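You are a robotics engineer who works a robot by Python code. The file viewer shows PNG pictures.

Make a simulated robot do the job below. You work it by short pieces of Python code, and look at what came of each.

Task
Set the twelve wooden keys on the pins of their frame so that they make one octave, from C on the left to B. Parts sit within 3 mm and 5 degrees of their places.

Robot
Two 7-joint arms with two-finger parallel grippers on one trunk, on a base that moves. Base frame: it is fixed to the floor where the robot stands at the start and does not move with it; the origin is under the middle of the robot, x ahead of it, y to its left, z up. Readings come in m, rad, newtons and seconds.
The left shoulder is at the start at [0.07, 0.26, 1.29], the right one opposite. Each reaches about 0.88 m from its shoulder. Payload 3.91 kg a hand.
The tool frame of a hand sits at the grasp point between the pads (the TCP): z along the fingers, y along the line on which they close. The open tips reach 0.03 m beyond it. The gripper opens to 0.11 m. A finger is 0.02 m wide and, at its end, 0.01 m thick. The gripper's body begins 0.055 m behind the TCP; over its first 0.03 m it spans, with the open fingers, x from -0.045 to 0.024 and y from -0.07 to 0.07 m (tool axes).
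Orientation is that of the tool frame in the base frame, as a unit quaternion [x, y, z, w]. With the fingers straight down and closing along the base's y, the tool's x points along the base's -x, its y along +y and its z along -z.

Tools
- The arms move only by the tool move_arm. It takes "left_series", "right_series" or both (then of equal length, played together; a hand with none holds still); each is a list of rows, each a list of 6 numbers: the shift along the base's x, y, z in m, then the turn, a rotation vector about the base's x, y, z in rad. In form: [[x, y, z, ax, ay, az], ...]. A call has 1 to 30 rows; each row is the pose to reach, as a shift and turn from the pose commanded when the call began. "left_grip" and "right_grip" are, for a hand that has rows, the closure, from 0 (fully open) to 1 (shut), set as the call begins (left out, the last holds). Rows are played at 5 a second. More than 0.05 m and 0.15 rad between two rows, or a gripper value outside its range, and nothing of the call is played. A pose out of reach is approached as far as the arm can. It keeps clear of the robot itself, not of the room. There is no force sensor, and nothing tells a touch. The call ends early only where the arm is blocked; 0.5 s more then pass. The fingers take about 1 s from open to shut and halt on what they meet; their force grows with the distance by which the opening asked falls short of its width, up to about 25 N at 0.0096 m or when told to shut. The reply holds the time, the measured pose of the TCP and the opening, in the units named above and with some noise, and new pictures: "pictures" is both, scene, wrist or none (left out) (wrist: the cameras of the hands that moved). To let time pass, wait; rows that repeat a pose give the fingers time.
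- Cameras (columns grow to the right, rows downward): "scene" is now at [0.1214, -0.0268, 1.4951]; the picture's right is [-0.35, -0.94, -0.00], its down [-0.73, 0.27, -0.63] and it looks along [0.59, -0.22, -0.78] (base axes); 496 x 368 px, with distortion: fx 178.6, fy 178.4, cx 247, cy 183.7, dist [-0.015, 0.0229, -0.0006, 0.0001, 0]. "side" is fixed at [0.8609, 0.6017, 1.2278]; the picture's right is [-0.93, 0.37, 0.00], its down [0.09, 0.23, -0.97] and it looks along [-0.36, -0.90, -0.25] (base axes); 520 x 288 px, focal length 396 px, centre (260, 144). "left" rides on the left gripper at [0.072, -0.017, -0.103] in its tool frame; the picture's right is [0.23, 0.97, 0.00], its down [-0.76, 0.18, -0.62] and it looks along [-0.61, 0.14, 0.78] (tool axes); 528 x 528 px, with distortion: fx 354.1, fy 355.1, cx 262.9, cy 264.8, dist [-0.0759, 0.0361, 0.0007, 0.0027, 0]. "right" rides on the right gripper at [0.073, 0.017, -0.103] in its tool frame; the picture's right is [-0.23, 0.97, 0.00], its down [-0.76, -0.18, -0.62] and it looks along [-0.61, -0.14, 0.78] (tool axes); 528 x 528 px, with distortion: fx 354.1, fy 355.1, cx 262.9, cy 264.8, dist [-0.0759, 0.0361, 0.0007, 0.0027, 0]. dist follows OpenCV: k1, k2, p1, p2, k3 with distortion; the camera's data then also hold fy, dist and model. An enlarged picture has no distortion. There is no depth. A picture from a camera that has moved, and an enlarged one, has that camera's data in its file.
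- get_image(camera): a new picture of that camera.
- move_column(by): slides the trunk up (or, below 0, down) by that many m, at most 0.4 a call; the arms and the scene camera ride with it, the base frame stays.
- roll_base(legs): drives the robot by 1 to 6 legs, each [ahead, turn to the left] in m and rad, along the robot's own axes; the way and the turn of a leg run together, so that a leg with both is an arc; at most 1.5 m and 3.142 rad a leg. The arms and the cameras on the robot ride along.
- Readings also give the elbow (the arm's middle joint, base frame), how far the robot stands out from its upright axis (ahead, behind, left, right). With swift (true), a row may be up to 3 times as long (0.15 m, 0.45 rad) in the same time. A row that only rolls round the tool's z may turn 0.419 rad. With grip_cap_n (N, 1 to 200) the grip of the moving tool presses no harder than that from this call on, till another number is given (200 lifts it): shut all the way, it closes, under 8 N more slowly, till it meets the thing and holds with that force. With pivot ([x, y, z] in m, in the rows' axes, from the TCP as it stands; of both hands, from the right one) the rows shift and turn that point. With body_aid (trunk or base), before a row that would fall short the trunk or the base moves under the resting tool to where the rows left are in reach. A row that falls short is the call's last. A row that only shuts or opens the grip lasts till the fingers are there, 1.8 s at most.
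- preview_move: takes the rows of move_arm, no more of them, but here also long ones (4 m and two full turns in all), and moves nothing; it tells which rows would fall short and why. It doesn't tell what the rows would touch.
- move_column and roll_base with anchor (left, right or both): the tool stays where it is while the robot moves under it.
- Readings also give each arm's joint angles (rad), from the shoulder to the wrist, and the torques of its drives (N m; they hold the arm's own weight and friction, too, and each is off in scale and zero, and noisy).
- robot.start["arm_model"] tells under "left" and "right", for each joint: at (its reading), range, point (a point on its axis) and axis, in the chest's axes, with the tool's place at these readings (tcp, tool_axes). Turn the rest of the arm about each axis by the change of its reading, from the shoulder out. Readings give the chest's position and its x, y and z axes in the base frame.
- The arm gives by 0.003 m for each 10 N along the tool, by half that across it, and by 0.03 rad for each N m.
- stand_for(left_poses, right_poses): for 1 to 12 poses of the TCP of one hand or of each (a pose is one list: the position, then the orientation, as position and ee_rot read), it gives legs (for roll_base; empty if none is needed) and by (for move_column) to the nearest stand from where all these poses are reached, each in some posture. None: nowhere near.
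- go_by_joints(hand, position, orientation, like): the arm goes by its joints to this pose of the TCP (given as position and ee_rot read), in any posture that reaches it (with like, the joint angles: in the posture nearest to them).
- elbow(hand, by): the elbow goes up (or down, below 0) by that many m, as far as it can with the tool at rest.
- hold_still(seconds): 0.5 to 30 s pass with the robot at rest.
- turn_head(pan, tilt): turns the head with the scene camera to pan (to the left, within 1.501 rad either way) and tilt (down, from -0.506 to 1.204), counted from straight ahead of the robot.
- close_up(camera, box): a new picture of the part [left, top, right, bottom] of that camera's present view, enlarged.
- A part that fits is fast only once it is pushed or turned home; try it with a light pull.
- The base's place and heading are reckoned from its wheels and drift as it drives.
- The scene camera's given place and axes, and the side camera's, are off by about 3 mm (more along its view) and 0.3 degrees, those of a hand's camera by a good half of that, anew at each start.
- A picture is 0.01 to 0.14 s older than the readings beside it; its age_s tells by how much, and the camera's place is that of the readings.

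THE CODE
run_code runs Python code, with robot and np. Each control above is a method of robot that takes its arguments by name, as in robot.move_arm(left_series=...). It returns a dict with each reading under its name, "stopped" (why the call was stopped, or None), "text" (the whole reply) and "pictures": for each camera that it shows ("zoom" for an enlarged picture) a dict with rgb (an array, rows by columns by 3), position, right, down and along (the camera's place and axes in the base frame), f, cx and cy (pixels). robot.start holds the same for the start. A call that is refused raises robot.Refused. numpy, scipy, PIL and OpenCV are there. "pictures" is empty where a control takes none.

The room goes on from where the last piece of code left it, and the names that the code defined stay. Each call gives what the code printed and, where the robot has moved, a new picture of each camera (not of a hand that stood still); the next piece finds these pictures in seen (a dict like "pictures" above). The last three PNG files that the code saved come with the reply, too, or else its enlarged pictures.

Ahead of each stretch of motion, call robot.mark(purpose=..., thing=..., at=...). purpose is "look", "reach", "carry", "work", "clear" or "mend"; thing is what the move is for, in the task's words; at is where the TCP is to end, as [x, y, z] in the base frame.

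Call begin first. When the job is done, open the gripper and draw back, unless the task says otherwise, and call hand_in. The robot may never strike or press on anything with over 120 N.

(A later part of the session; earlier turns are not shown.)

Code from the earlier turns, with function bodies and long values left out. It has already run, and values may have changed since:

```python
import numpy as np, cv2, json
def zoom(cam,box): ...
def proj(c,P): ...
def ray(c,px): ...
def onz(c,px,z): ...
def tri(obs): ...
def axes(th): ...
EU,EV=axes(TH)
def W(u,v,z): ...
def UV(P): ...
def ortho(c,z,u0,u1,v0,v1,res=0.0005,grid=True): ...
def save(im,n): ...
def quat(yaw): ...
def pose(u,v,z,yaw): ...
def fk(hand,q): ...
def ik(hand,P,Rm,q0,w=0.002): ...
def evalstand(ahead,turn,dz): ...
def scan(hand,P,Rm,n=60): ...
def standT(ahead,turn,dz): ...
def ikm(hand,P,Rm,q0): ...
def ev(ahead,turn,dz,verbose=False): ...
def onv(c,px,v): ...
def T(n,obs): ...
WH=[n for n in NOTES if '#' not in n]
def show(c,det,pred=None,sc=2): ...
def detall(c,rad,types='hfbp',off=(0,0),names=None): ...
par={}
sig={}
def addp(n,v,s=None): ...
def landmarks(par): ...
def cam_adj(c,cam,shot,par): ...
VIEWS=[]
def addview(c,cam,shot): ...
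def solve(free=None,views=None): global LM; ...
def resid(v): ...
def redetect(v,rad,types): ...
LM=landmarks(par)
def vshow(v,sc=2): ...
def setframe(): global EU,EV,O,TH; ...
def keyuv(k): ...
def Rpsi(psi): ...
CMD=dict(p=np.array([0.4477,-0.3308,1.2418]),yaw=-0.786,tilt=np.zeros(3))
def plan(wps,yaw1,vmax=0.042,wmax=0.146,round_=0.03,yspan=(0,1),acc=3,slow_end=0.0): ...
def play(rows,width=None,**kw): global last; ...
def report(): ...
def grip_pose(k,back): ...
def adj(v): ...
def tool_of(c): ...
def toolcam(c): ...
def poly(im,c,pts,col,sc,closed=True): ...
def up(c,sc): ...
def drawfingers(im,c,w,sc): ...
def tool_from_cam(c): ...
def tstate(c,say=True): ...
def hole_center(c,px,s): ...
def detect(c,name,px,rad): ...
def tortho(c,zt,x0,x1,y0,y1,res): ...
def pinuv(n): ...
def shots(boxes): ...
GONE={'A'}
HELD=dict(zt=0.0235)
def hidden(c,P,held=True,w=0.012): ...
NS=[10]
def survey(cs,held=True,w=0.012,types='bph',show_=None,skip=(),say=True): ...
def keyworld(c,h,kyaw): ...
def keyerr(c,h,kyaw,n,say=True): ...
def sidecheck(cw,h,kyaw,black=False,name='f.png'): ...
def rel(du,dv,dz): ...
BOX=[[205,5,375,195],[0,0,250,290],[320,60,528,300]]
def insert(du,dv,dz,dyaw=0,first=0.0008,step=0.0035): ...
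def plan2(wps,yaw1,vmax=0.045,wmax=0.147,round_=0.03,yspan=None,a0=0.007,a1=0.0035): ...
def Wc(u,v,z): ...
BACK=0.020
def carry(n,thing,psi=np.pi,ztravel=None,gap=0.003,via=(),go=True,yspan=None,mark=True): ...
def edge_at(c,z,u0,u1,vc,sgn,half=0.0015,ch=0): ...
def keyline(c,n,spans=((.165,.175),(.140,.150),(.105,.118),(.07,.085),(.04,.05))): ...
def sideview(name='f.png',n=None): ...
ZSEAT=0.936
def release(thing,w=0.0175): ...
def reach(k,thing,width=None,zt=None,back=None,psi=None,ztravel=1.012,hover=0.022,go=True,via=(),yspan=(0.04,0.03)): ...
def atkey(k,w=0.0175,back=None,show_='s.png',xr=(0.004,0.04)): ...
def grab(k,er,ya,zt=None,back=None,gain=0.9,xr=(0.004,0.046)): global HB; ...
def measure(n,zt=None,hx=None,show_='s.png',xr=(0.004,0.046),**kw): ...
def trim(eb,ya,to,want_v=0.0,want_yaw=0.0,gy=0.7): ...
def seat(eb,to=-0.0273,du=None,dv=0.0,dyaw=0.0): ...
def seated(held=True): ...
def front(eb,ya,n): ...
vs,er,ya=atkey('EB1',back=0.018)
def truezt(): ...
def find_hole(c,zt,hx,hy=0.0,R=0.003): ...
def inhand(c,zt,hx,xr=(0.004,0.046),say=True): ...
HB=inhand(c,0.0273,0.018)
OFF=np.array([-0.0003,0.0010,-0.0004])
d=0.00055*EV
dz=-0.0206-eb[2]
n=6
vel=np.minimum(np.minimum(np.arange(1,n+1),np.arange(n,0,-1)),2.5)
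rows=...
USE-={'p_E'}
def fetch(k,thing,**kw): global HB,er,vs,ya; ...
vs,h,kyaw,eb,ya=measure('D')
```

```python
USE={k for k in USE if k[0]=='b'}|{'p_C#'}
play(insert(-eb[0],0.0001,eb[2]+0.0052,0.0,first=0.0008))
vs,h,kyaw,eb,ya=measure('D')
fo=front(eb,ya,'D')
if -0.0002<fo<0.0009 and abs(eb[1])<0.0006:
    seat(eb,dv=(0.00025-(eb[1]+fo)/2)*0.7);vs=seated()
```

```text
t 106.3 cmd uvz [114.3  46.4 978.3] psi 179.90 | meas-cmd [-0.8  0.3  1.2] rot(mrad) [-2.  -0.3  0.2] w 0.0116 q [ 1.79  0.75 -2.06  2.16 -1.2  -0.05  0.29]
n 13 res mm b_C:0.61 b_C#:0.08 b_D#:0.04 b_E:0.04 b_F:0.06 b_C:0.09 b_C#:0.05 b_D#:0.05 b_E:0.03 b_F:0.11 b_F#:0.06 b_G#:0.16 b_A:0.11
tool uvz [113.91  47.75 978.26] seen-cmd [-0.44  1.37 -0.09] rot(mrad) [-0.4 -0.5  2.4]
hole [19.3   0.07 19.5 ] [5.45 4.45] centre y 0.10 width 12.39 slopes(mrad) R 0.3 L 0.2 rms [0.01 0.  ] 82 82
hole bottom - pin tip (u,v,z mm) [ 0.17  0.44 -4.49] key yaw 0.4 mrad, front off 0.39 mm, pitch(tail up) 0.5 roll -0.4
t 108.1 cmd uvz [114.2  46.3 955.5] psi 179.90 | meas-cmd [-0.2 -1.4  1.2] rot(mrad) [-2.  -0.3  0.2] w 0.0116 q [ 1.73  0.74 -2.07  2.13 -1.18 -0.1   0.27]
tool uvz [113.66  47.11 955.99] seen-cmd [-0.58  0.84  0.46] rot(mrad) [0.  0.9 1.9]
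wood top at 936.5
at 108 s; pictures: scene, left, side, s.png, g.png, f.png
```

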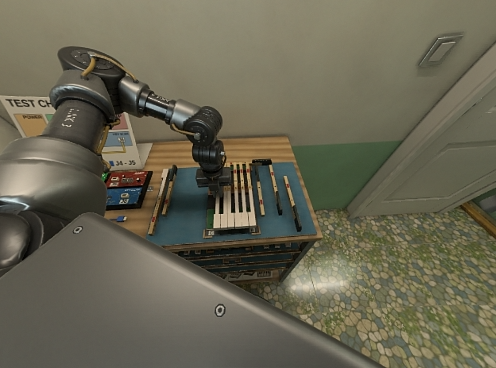

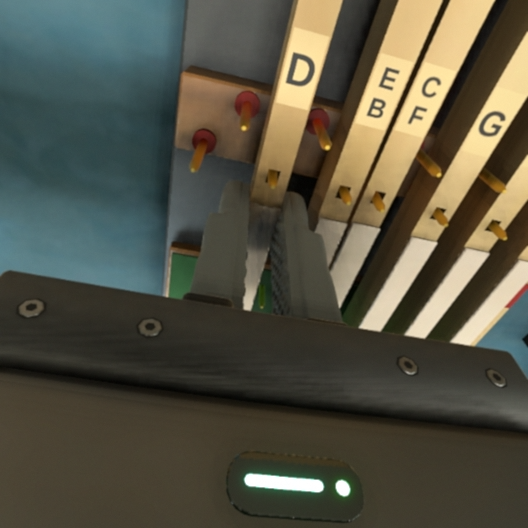

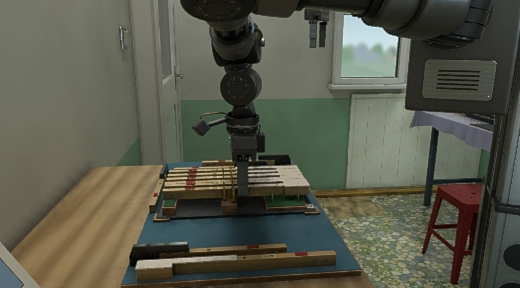

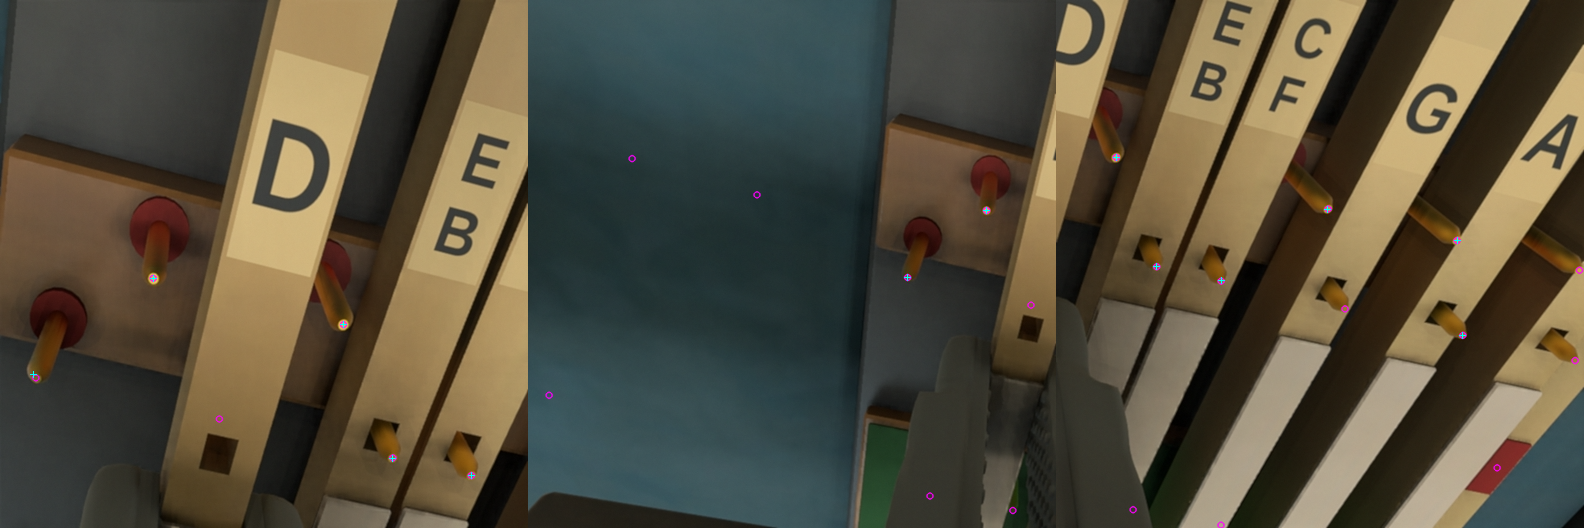

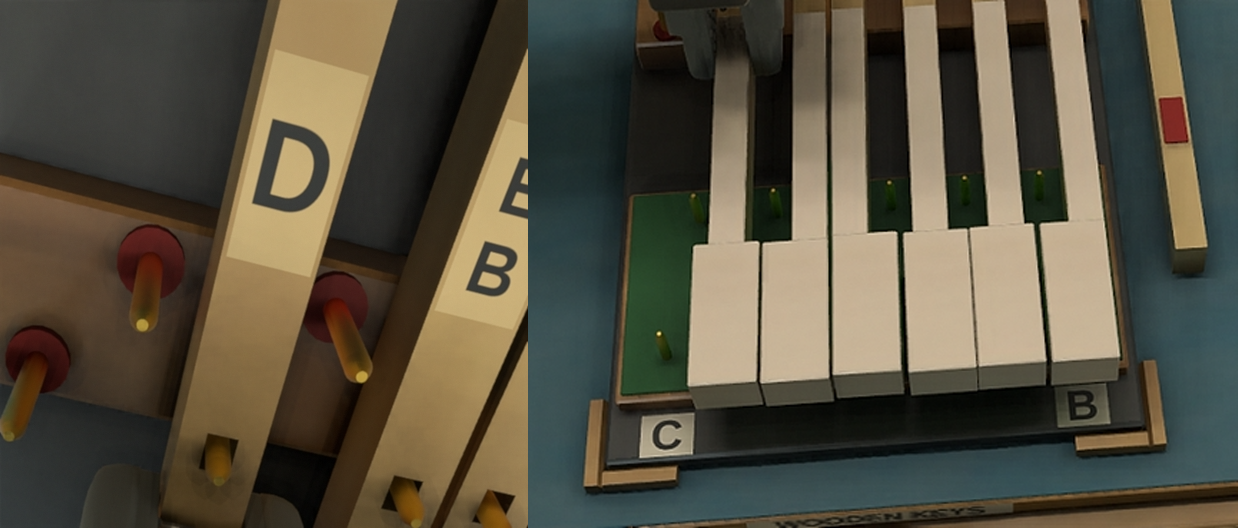

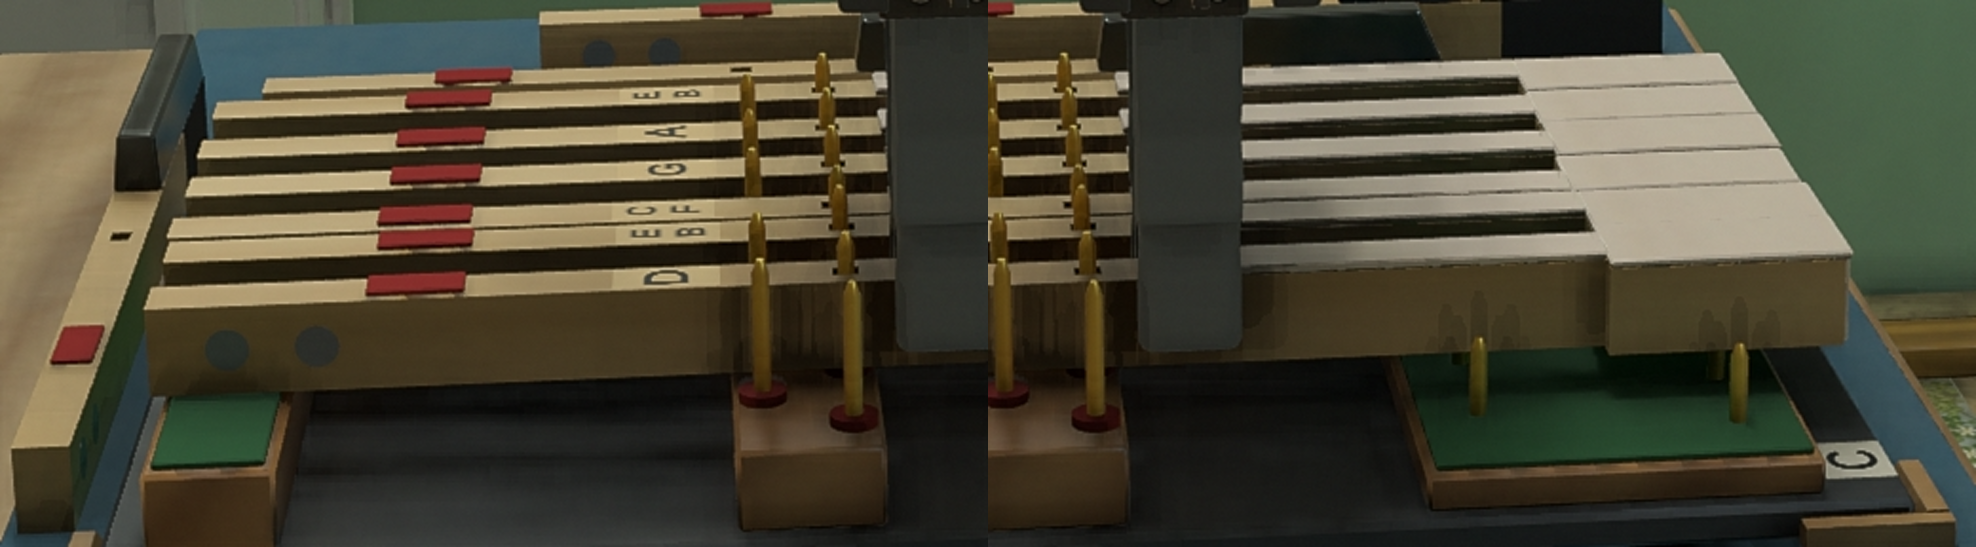

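```python
release('white key D')
OFF0=OFF.copy();OFF=np.array([-0.002,0.0013,-0.0003])
rows=reach('CF1','',go=False,ztravel=1.005,yspan=(0.035,0.025));print(len(rows))
t=robot.preview_move(left_series=rows[-30:].tolist())['text'];print(t)
assert 'every row' in t and len(rows)<=30
reach('CF1','white key C (marked CF)',ztravel=1.005,yspan=(0.035,0.025));OFF=OFF0
vs,er,ya=atkey('CF1')
```

```text
t 108.6 cmd uvz [114.2  46.3 955.5] psi 179.90 | meas-cmd [-0.  -1.5  1. ] rot(mrad) [-2.  -0.3  0.2] w 0.0178 q [ 1.73  0.74 -2.07  2.13 -1.18 -0.1   0.26]
29
every row is in reach
t 115.7 cmd uvz [147.9 275.6 950. ] psi 360.01 | meas-cmd [-1.9  0.   0.8] rot(mrad) [0.  0.  0.4] w 0.0178 q [ 1.78  1.4  -2.1   2.06 -1.27 -0.12  2.7 ]
Traceback (most recent call last):
  File "code49", line 4, in atkey
    vs=survey(cs,held=False,w=w,show_=show_,skip=('h_'+k,));p,Rt,d,e=tstate(adj(vs[0]))
  File "code31", line 26, in survey
    solve(free=['shot_'+shot],views=vs)
    ~~~~~^^^^^^^^^^^^^^^^^^^^^^^^^^^^^^
  File "code19", line 52, in solve
    r=least_squares(f,np.concatenate([par[n] for n in names]),x_scale=0.001,method='lm' ,max_nfev=4000)
  File "code19", line 50, in f
    n_obs=sum(len(o) for o in out);e=np.concatenate(out);e=np.sign(e)*np.sqrt(4*np.log1p(e*e/4))
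                                     ~~~~~~~~~~~~~~^^^^^
ValueError: need at least one array to concatenate
at 116 s; pictures: scene, left, side, 271_zoom.png, 272_zoom.png, 273_zoom.png
```

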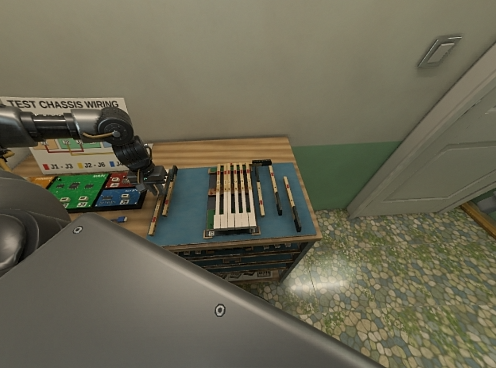

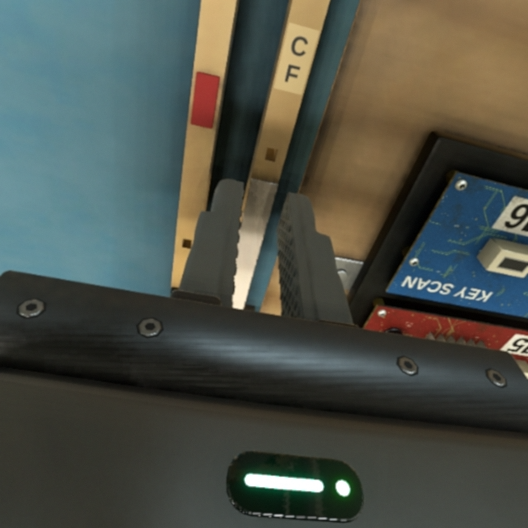

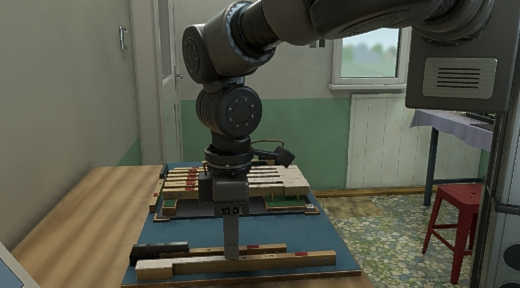

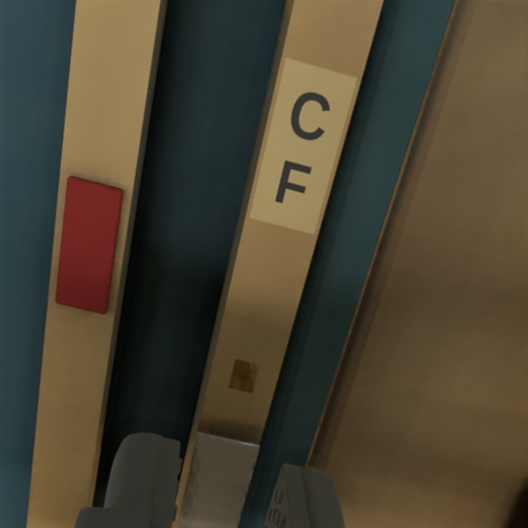

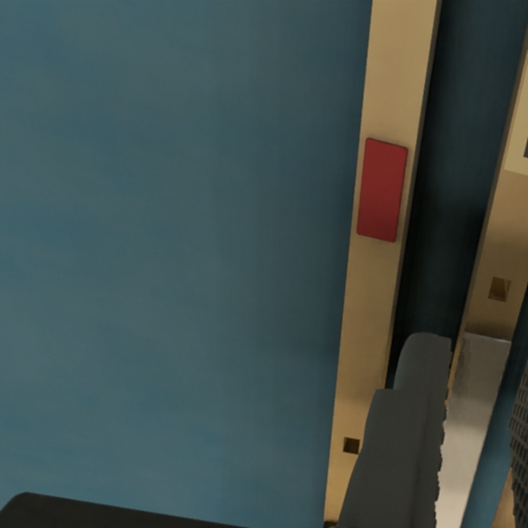

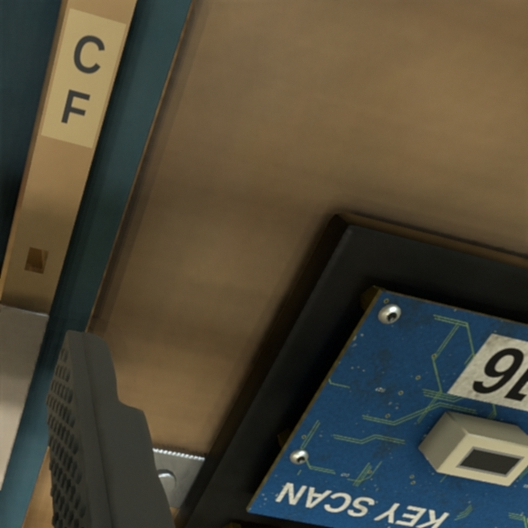

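```python
def atkey2(k,back=None,xr=(0.004,0.04),box=[180,0,380,220]):
    """no fixed marks in view: height from the readings, the key itself from the picture"""
    back=back or BACK;c=zoom('left',box);ca=cam_adj(c,'left','none',par);p,Rt=tool_from_cam(ca)
    p=(p+np.array(last['left_position'])+CMD['p'])/3+0.0007*EV;print('tool',UV(p)*1000)
    Hm=Rt.T@(LM['h_'+k]-p);h,ky,yc,wd=inhand(c,Hm[2],Hm[0],xr=xr);h[1]=yc
    er=Rt@h-Rt[:,0]*back-Rt[:,1]*0.0001;er[2]=par['ztop'][0]-p[2];ya=-(ky-0.0005)
    print('expected',np.round(Hm*1000,2),'to go (u,v) mm',round(er@EU*1000,2),round(er@EV*1000,2),'tool above key top %.2f'%(-er[2]*1000),'yaw to go %.1f'%(ya*1000))
    return er,ya
er,ya=atkey2('CF1')
assert np.hypot(er[0],er[1])<0.004 and abs(ya)<0.012
c=grab('CF1',er,ya if abs(ya)>0.004 else 0.0)
rows=carry('C','',go=False,psi=np.pi+HB[1]-0.002,yspan=(0.05,0.02));print(len(rows),np.abs(np.diff(rows,axis=0)).max(0))
print(np.round(np.c_[UV(CMD['p']+rows[:,:3])*1000,np.rad2deg(rows[:,5])],0).tolist())
print(last['left_elbow'],UV(last['left_elbow']))
```

```text
tool [146.335  277.1788 950.5819]
hole [19.03 -0.05 42.37] [5.55 4.5 ] centre y -0.03 width 12.45 slopes(mrad) R 1.2 L 0.9 rms [0. 0.] 70 70
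expected [20.41 -0.26 42.37] to go (u,v) mm 0.91 -0.12 tool above key top 42.35 yaw to go -0.6
t 117.0 cmd uvz [148.7 275.5 927.2] psi 360.01 | meas-cmd [ 0.2  0.6 -0.6] rot(mrad) [0.  0.  0.4] w 0.0178 q [ 1.72  1.38 -2.12  2.02 -1.19 -0.15  2.68]
t 117.6 cmd uvz [148.7 275.5 927.2] psi 360.01 | meas-cmd [-0.1  0.6 -0.7] rot(mrad) [0.  0.  0.4] w 0.0116 q [ 1.72  1.38 -2.12  2.02 -1.19 -0.15  2.68]
hole [19.2   0.27 19.5 ] [5.6  4.55] centre y 0.31 width 12.55 slopes(mrad) R 0.8 L 1.0 rms [0. 0.] 82 82
30 [0.0046 0.0095 0.0205 0.     0.     0.1437]
[[149.0, 275.0, 931.0, 0.0], [149.0, 275.0, 940.0, 0.0], [149.0, 275.0, 954.0, 0.0], [149.0, 275.0, 975.0, -2.0], [149.0, 275.0, 989.0, -10.0], [148.0, 272.0, 999.0, -18.0], [147.0, 266.0, 1007.0, -26.0], [145.0, 256.0, 1011.0, -34.0], [144.0, 246.0, 1012.0, -43.0], [142.0, 236.0, 1012.0, -51.0], [140.0, 226.0, 1012.0, -59.0], [138.0, 216.0, 1012.0, -67.0], [137.0, 206.0, 1012.0, -76.0], [135.0, 195.0, 1013.0, -84.0], [133.0, 185.0, 1013.0, -92.0], [131.0, 175.0, 1013.0, -100.0], [130.0, 165.0, 1013.0, -109.0], [128.0, 155.0, 1013.0, -117.0], [126.0, 145.0, 1013.0, -125.0], [124.0, 134.0, 1013.0, -133.0], [123.0, 124.0, 1013.0, -142.0], [121.0, 114.0, 1013.0, -150.0], [119.0, 104.0, 1013.0, -158.0], [117.0, 94.0, 1013.0, -166.0], [116.0, 83.0, 1010.0, -174.0], [114.0, 77.0, 1002.0, -179.0], [114.0, 75.0, 995.0, -180.0], [114.0, 75.0, 991.0, -180.0], [114.0, 75.0, 988.0, -180.0], [114.0, 75.0, 987.0, -180.0]]
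[0.6581, 0.2876, 1.2864] [0.0454 0.4663 1.2864]
at 118 s; pictures: scene, left, side, 275_zoom.png, 278_zoom.png
```

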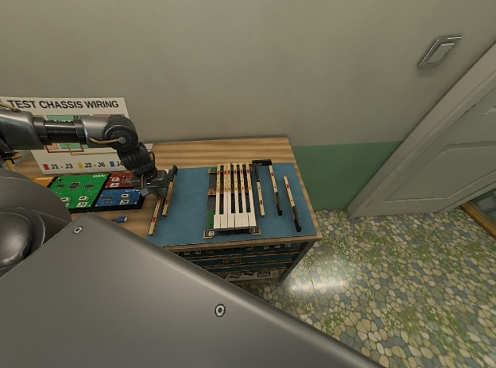

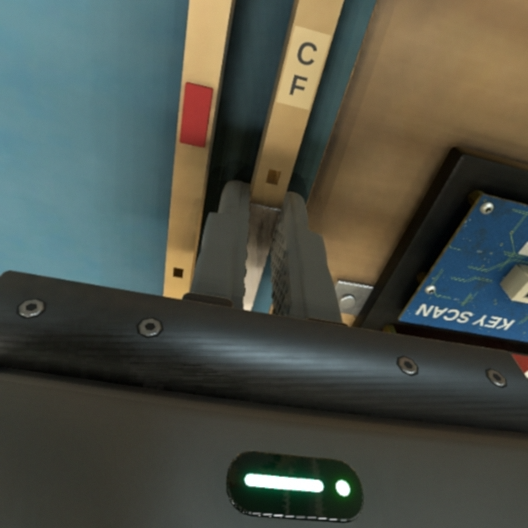

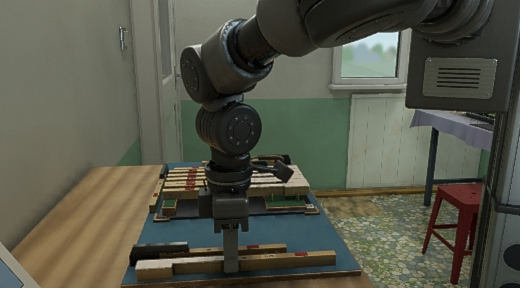

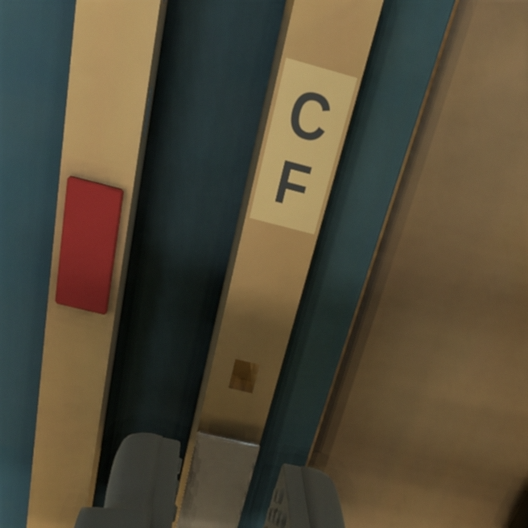

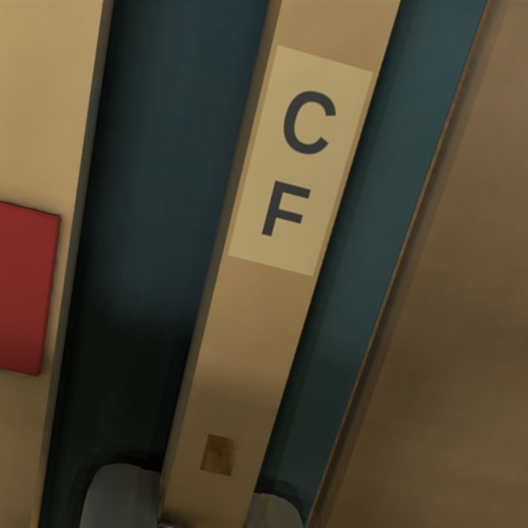

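```python
HELD['zt']=0.0181;HB=inhand(c,0.0181,0.0197)
carry('C','white key C',psi=np.pi+HB[1]-0.002,yspan=(0.055,0.02))
USE={k for k in USE if k[0]=='b'}
BOX[1]=[260,0,460,230]
vs,h,kyaw,eb,ya=measure('C')
keyline(adj(vs[2]),'D')
sidecheck(adj(vs[0]),h,kyaw)
```

```text
hole [19.8  0.1 18.1] [5.5 4.5] centre y 0.12 width 12.41 slopes(mrad) R 0.9 L 1.1 rms [0. 0.] 82 82
t 124.0 cmd uvz [113.6  74.9 985.4] psi 179.94 | meas-cmd [-0.4  0.4  0.2] rot(mrad) [-7.6 -3.1  1.5] w 0.0116 q [ 1.78  0.84 -2.06  2.21 -1.22 -0.08  0.25]
n 16 res mm b_C#:0.01 b_D:0.03 b_C#:0.01 b_D:0.02 b_D#:0.06 b_E:0.10 b_F#:0.05 b_C#:0.00 b_D:0.05 b_D#:0.07 b_E:0.15 b_F:0.14 b_F#:0.07 b_G:0.05 b_G#:0.15 b_A:0.11
tool uvz [112.73  76.84 984.43] seen-cmd [-0.83  1.9  -0.92] rot(mrad) [-6.8 -2.4  3.1]
hole [19.77  0.1  18.1 ] [5.45 4.4 ] centre y 0.11 width 12.37 slopes(mrad) R 0.6 L 0.3 rms [0.01 0.01] 82 82
hole bottom - pin tip (u,v,z mm) [-0.46  0.69  3.13] key yaw 1.7 mrad, front off 0.46 mm, pitch(tail up) 2.4 roll -6.8
D u=170 left +nan (0.0) right -0.25 (11.6)
D u=145 left -0.20 (6.9) right -0.20 (6.6)
D u=111 left -0.75 (3.0) right -0.10 (9.5)
D u=78 left +nan (0.0) right +0.20 (0.1)
D u=45 left +nan (0.0) right +nan (0.0)
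at 124 s; pictures: scene, left, side, s.png, f.png
```

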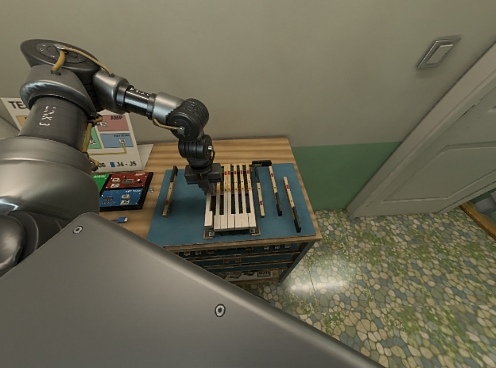

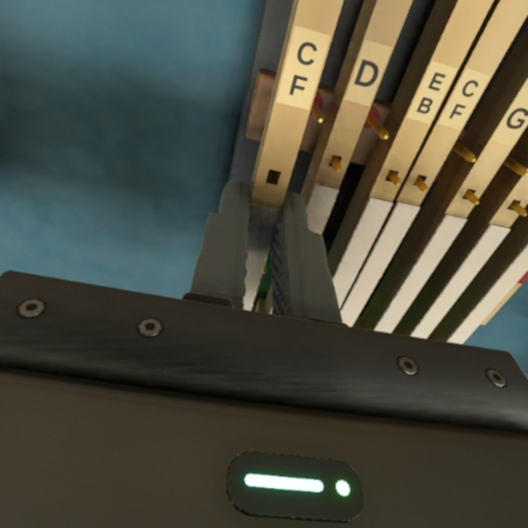

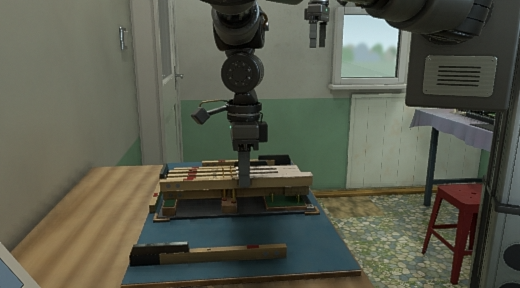

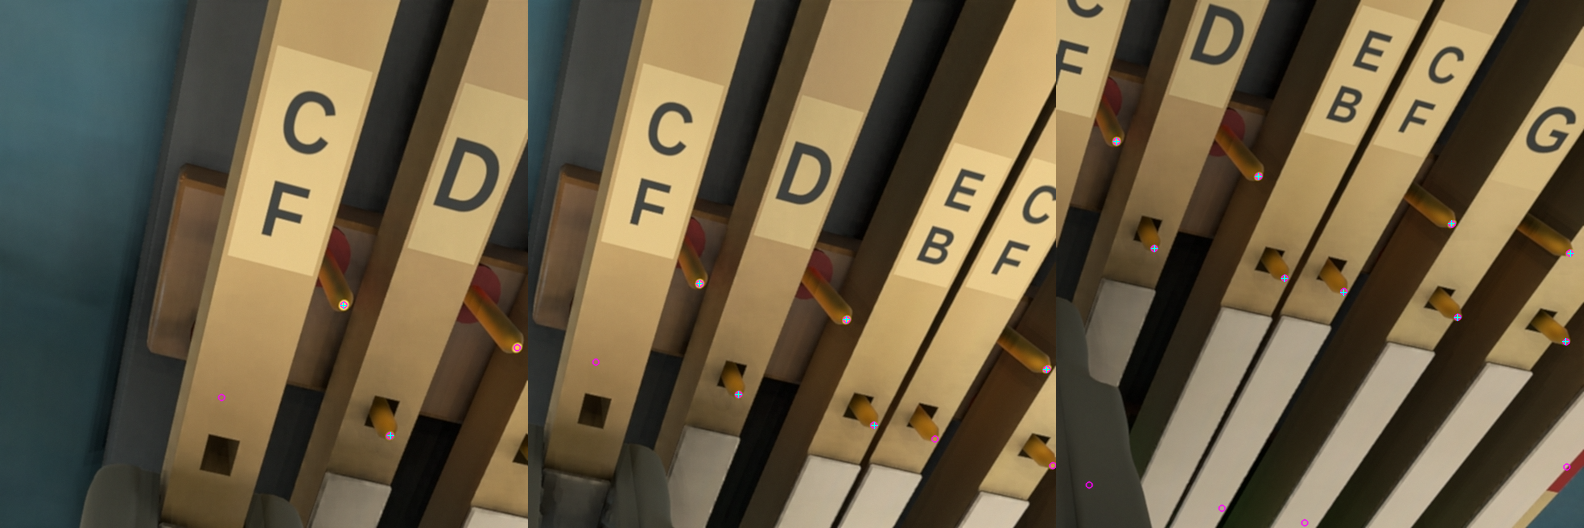

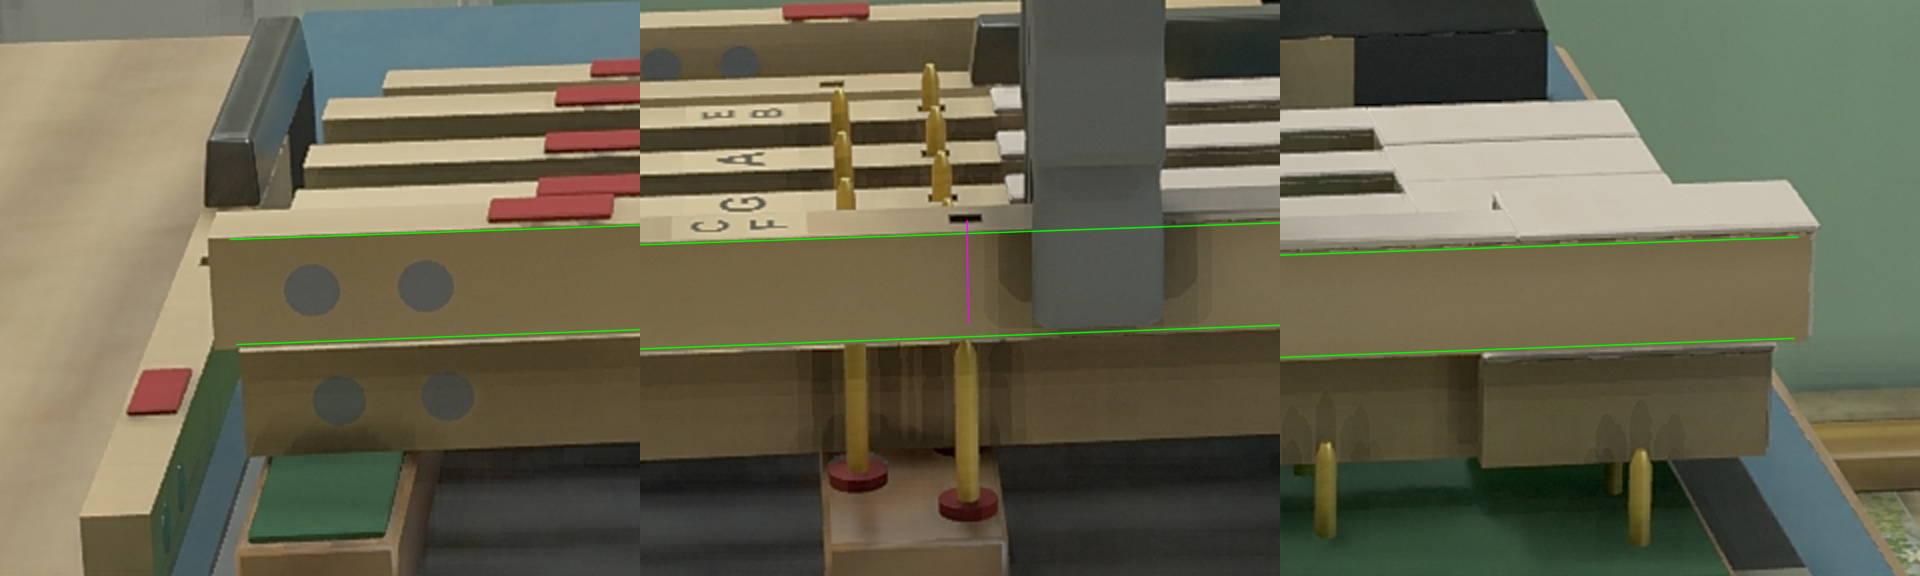

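```python
play(insert(-eb[0]*0.8,-0.0003,eb[2]+0.0052,0.0,first=0.0012))
vs,h,kyaw,eb,ya=measure('C')
fo=front(eb,ya,'C')
if -0.0005<fo<0.0008 and abs(eb[1])<0.0006:
    seat(eb,dv=(0.00015-(eb[1]+fo)/2)*0.7);vs=seated()
```

```text
t 125.8 cmd uvz [113.9  74.6 977. ] psi 179.94 | meas-cmd [ 0.4 -0.7  0.6] rot(mrad) [ 0.6 -4.   1.5] w 0.0116 q [ 1.77  0.83 -2.06  2.19 -1.22 -0.09  0.24]
n 11 res mm b_C#:0.01 b_D:0.02 b_C#:0.01 b_D:0.03 b_D#:0.04 b_C#:0.01 b_D:0.02 b_D#:0.04 b_E:0.14 b_F#:0.03 b_G:0.02
tool uvz [113.75  75.23 977.23] seen-cmd [-0.18  0.59  0.21] rot(mrad) [ 2.6 -3.2  2.7]
hole [19.77  0.07 18.1 ] [5.45 4.45] centre y 0.11 width 12.37 slopes(mrad) R 0.6 L 0.1 rms [0.01 0.01] 82 82
hole bottom - pin tip (u,v,z mm) [ 0.58 -0.59 -4.05] key yaw 1.3 mrad, front off -0.77 mm, pitch(tail up) 3.2 roll 2.6
at 126 s; pictures: scene, left, side, s.png
```

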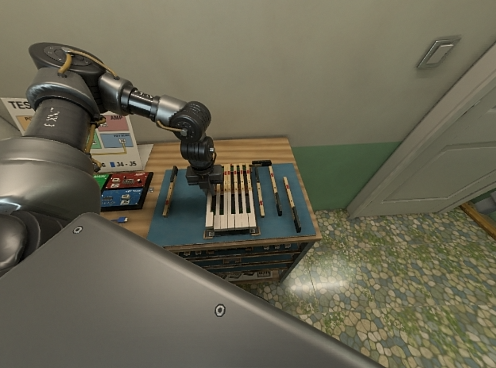

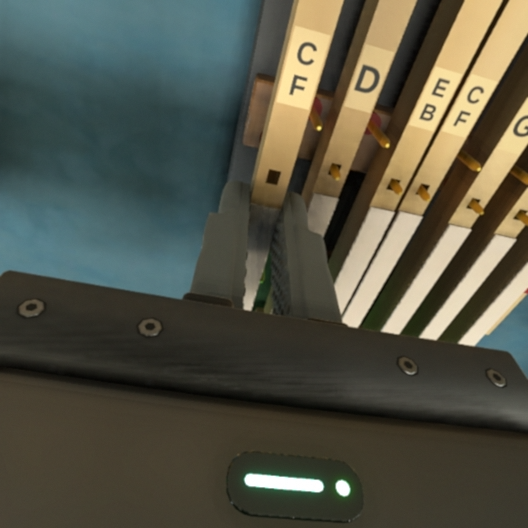

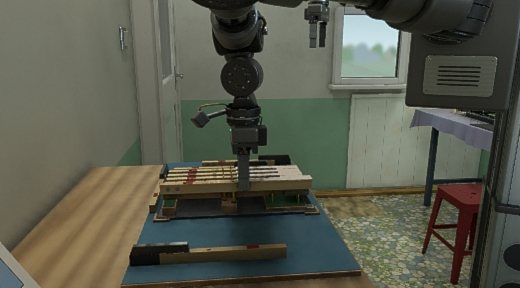

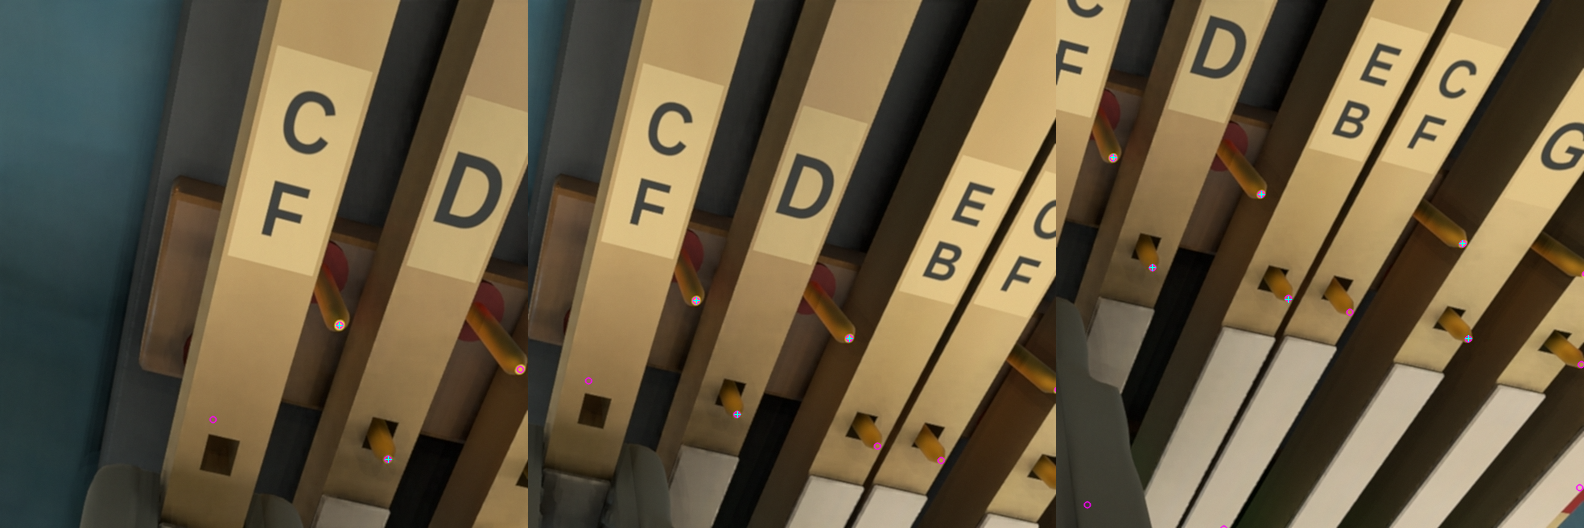

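```python
def seat2(eb,to=-0.0273,du=None,dv=0.0,dyaw=0.0):
    du=-eb[0]*0.7 if du is None else du;dz=to-eb[2];d=du*EU+dv*EV
    n=int(np.ceil(-dz/0.0035))+1;vel=np.minimum(np.minimum(np.arange(1,n+1),np.arange(n,0,-1)),2.5)
    play([np.r_[d*.7+[0,0,-.0002],0,0,dyaw*.7],np.r_[d+[0,0,-.0006],0,0,dyaw]]+[np.r_[d+[0,0,z],0,0,dyaw] for z in -.0006+(dz+.0006)*np.cumsum(vel)/vel.sum()])
seat2(eb,dv=0.00065);vs=seated()
```

```text
t 128.0 cmd uvz [113.5  75.3 953.8] psi 179.94 | meas-cmd [0.6 0.7 1.1] rot(mrad) [ 0.6 -4.   1.5] w 0.0116 q [ 1.71  0.83 -2.07  2.16 -1.19 -0.14  0.22]
tool uvz [113.41  76.14 953.66] seen-cmd [-0.11  0.85 -0.11] rot(mrad) [ 0.6 -3.6  3.5]
wood top at 935.6
at 128 s; pictures: scene, left, side, g.png, f.png
```

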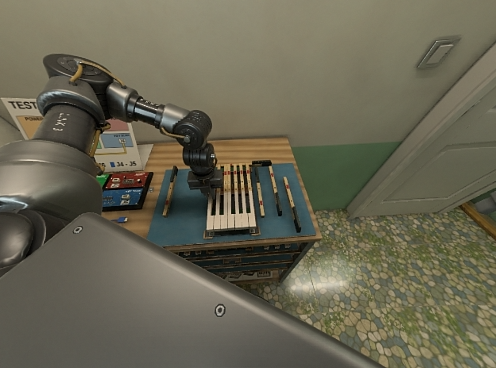

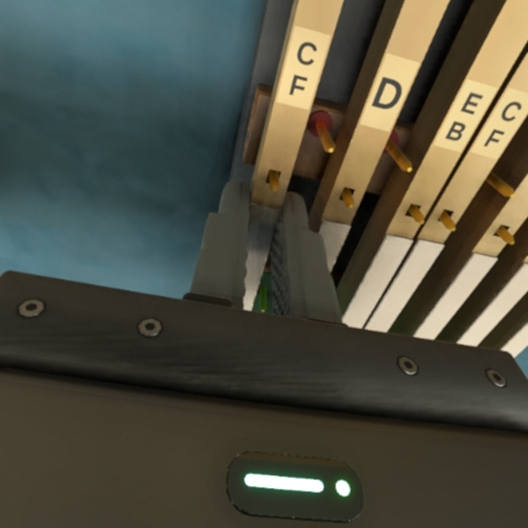

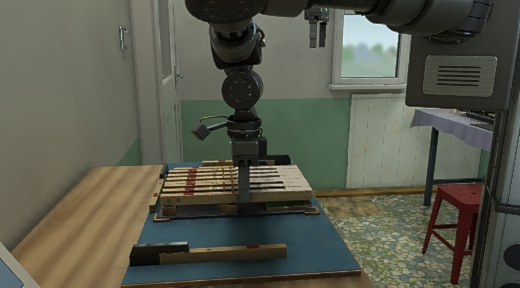

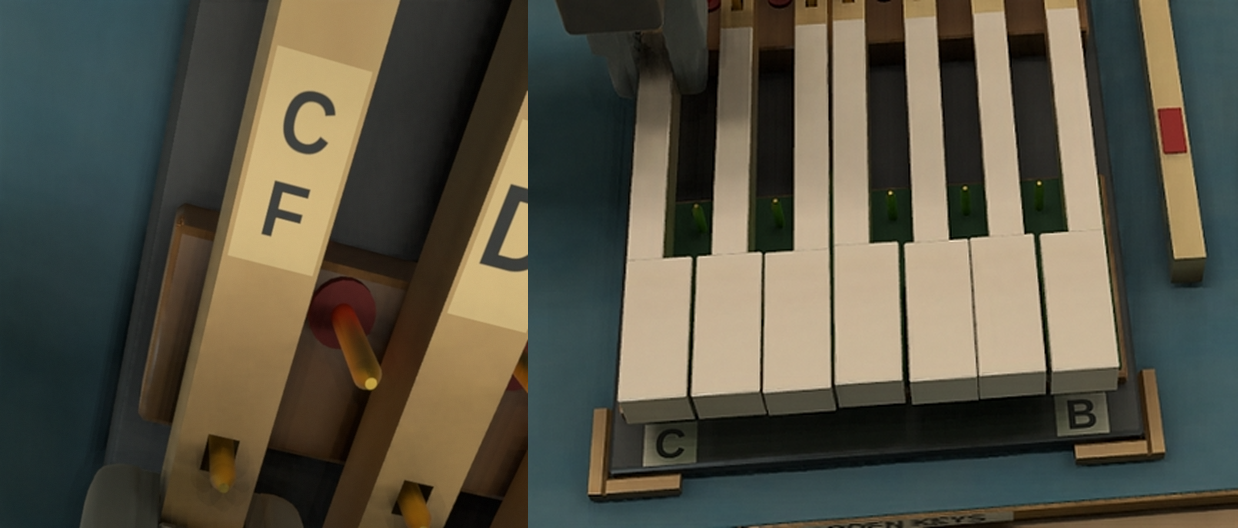

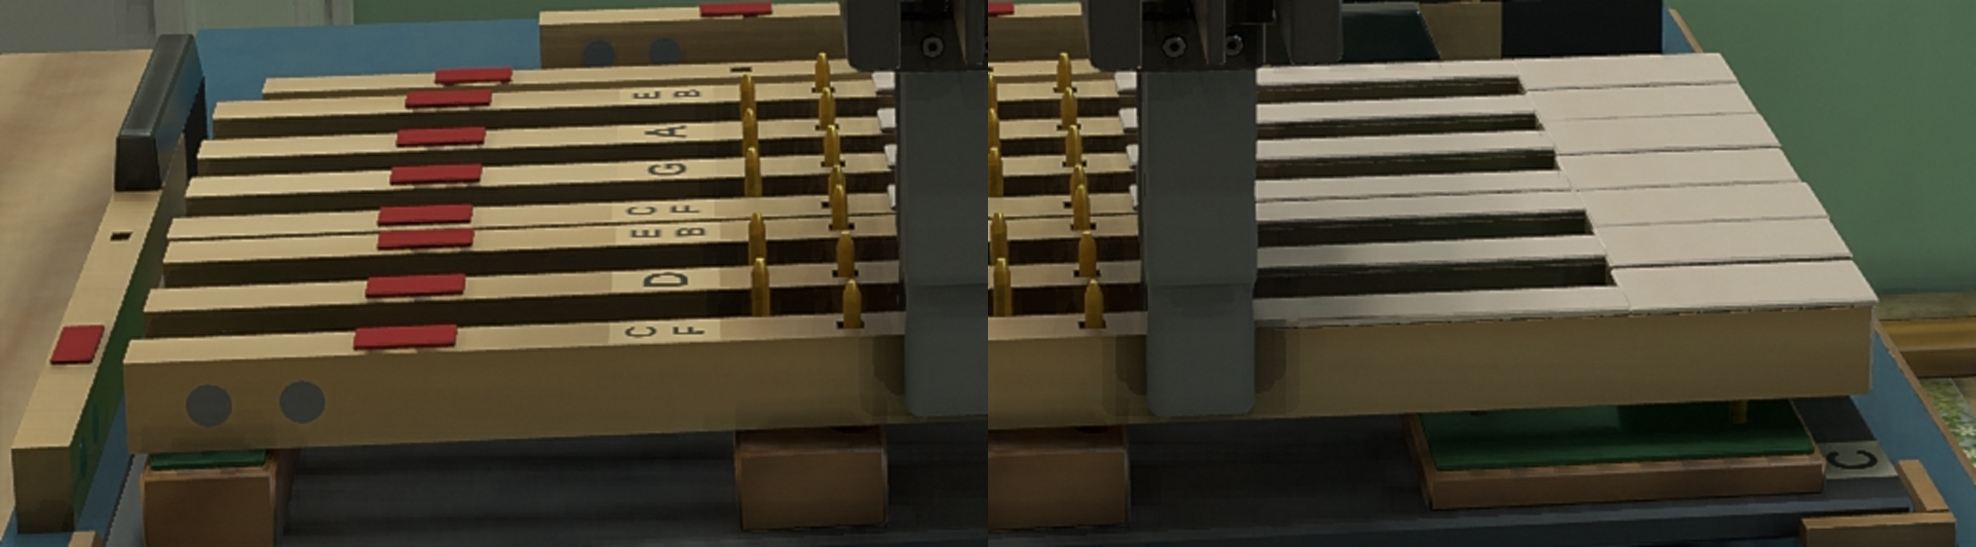

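```python
release('white key C')
ZK=0.0345;BK_=0.041
OFF=np.array([-0.002,0.0010,-0.0003])
kw=dict(zt=ZK,back=BK_,ztravel=1.005,hover=0.02,yspan=(0.035,0.02))
rows=reach('K1','',go=False,**kw);print(len(rows))
t=robot.preview_move(left_series=rows[-30:].tolist())['text'];print(t)
assert 'every row' in t and len(rows)<=30
reach('K1','black key for C#',**kw);OFF=OFF0
er,ya=atkey2('K1',back=BK_,xr=(-0.02,0.025))
Q=zoom('scene',[195,155,275,240]);Qs=zoom('side',[120,215,230,285])
save(np.hstack([up(Q,2),np.vstack([up(Qs,1.9),np.zeros((738-547,988,3),np.uint8)])]),'f.png')
```

```text
t 128.6 cmd uvz [113.5  75.3 953.8] psi 179.94 | meas-cmd [0.5 0.7 0.9] rot(mrad) [ 0.6 -4.   1.5] w 0.0175 q [ 1.71  0.83 -2.07  2.16 -1.19 -0.14  0.22]
29
every row is in reach
t 134.7 cmd uvz [223.6 245.4 963. ] psi 360.07 | meas-cmd [ 0.7  0.4 -0.1] rot(mrad) [ 2.   0.3 -0.7] w 0.0175 q [ 1.74  1.23 -2.04  1.78 -1.26 -0.    2.61]
tool [223.7131 246.632  963.0096]
hole [41.11 -0.73 54.84] [5.4  4.45] centre y -1.21 width 12.70 slopes(mrad) R 1.6 L 3.4 rms [0.   0.02] 88 86
expected [43.01 -0.31 54.84] to go (u,v) mm -0.2 -1.27 tool above key top 54.77 yaw to go -2.0
at 135 s; pictures: scene, left, side, f.png
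```

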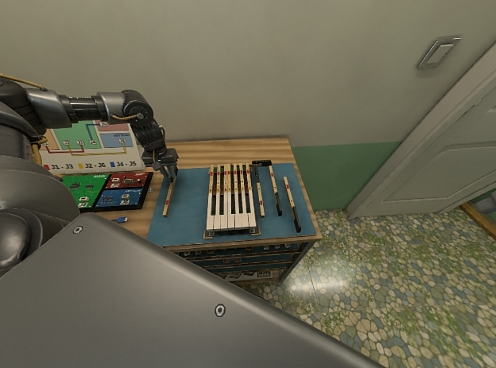

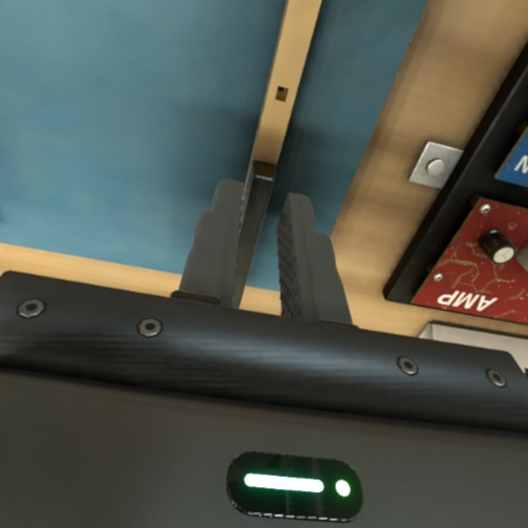

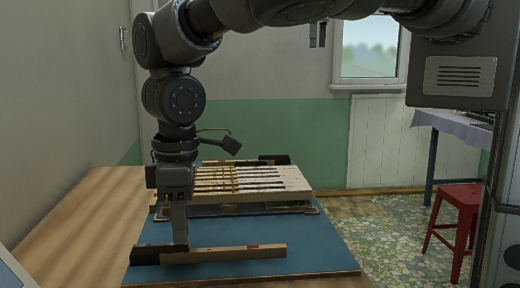

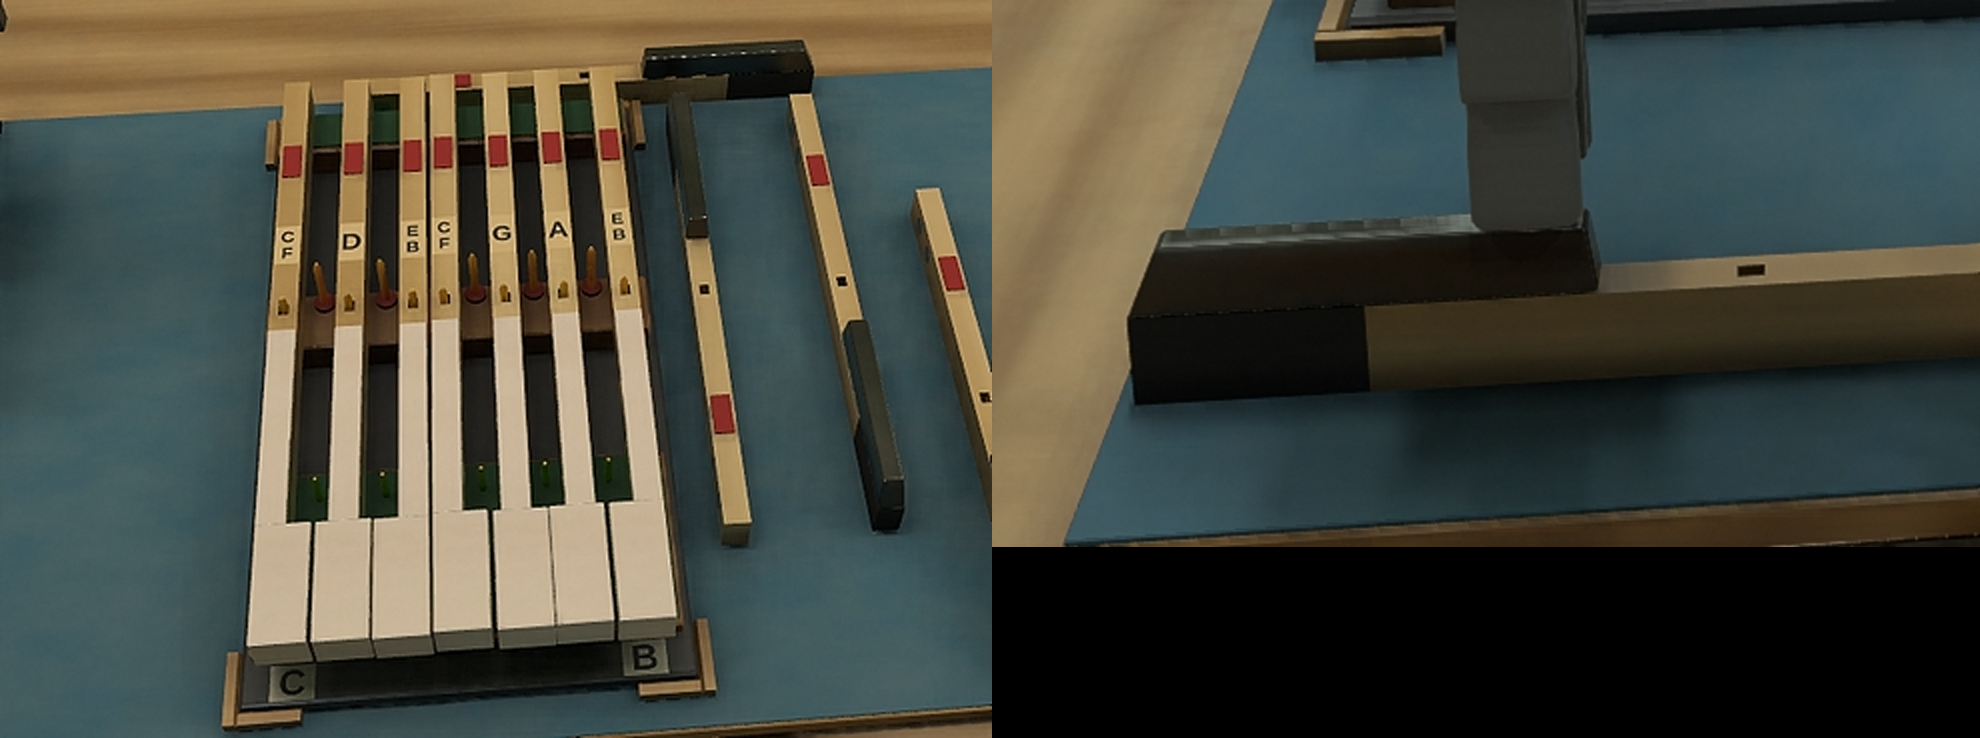

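```python
for vv in VIEWS:
    if vv['shot'] in ('2l','3l') and 'h_K4' in vv['det']:
        c=adj(vv);uk,vk,_=keyuv('K4')
        for u0,u1 in ((.09,.105),(.12,.135)):
            l,sl=edge_at(c,par['ztop'][0],u0,u1,vk+.0058,1,half=.001);r,sr=edge_at(c,par['ztop'][0],u0,u1,vk-.0058,-1,half=.001);print(vv['shot'],round((l-r)*1000,2),round(((l+r)/2-vk)*1000,2))
def slots(Q):
    NS[0]+=1;shot='q%d'%NS[0];vq=addview(Q,'scene',shot);sig['shot_'+shot][:]=[.002]*3+[.004]*3
    names=[k for k in LM if (k[0] in 'hf' and k[2:] not in GONE) or (k[0] in 'pb' and '#' in k)]
    for rad in (5,2):
        vq['det']=detall(adj(vq),rad,'hfpb',names=names)[0];solve(free=['shot_'+shot],views=[vq])
    print({k:np.round(e,1).tolist() for k,e in resid(vq).items()});c=adj(vq)
    for n in WH:
        vc=pinuv(n)[1];o=[]
        for u0,u1 in ((.04,.06),(.09,.11),(.19,.205),(.245,.265)):
            z=ZSEAT+(0.002 if u1<.122 else 0);l,sl=edge_at(c,z,u0,u1,vc+.0062,1,half=.0012);r,sr=edge_at(c,z,u0,u1,vc-.0062,-1,half=.0012)
            o.append('%+.2f/%+.2f'%((l-vc-.0062)*1000,(r-vc+.0062)*1000))
        print(n,'  '.join(o))
    return c
cq=slots(Q)
```

```text
2l 11.75 0.02
2l 11.75 0.02
2l 11.75 0.02
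2l 11.75 0.02
3l nan nan
3l nan nan
3l 11.75 0.07
3l 11.75 0.07
{'b_C#': [0.0, -0.1], 'p_C#': [0.1, 0.2], 'b_D#': [-0.1, -1.0], 'p_D#': [0.3, 0.2], 'b_F#': [0.2, -1.8], 'p_F#': [-0.0, 0.1], 'b_G#': [-0.2, -1.4], 'p_G#': [-0.1, 0.1], 'b_A#': [-0.0, -0.2], 'p_A#': [0.0, -0.0], 'h_K2': [-0.0, 0.2], 'f_K2': [0.1, -0.0], 'h_K3': [-0.1, 0.2], 'f_K3': [0.0, -0.2], 'f_K4': [-0.0, -0.2], 'h_K5': [0.1, 0.1], 'f_K5': [-6.3, 1.5]}
C +0.30/+0.40  +0.40/+0.50  +0.80/+0.60  +0.90/+0.85
D -0.25/-0.15  -0.25/-0.15  -0.10/-0.10  -0.20/-0.15
E +0.15/+0.30  +0.15/+0.35  +0.45/+0.30  +0.50/+0.35
F -0.20/-0.15  -0.45/-0.20  -0.65/-0.75  -0.90/-1.00
G -0.75/-0.65  -0.75/-0.55  -0.35/-0.70  -0.50/-0.45
A +0.15/+0.25  +0.30/+0.40  +0.70/+0.40  +0.75/+0.50
B -0.55/-0.40  -0.65/-0.55  -0.55/-0.65  -0.60/-0.65
at 135 s; pictures: none, as the robot has not moved
```

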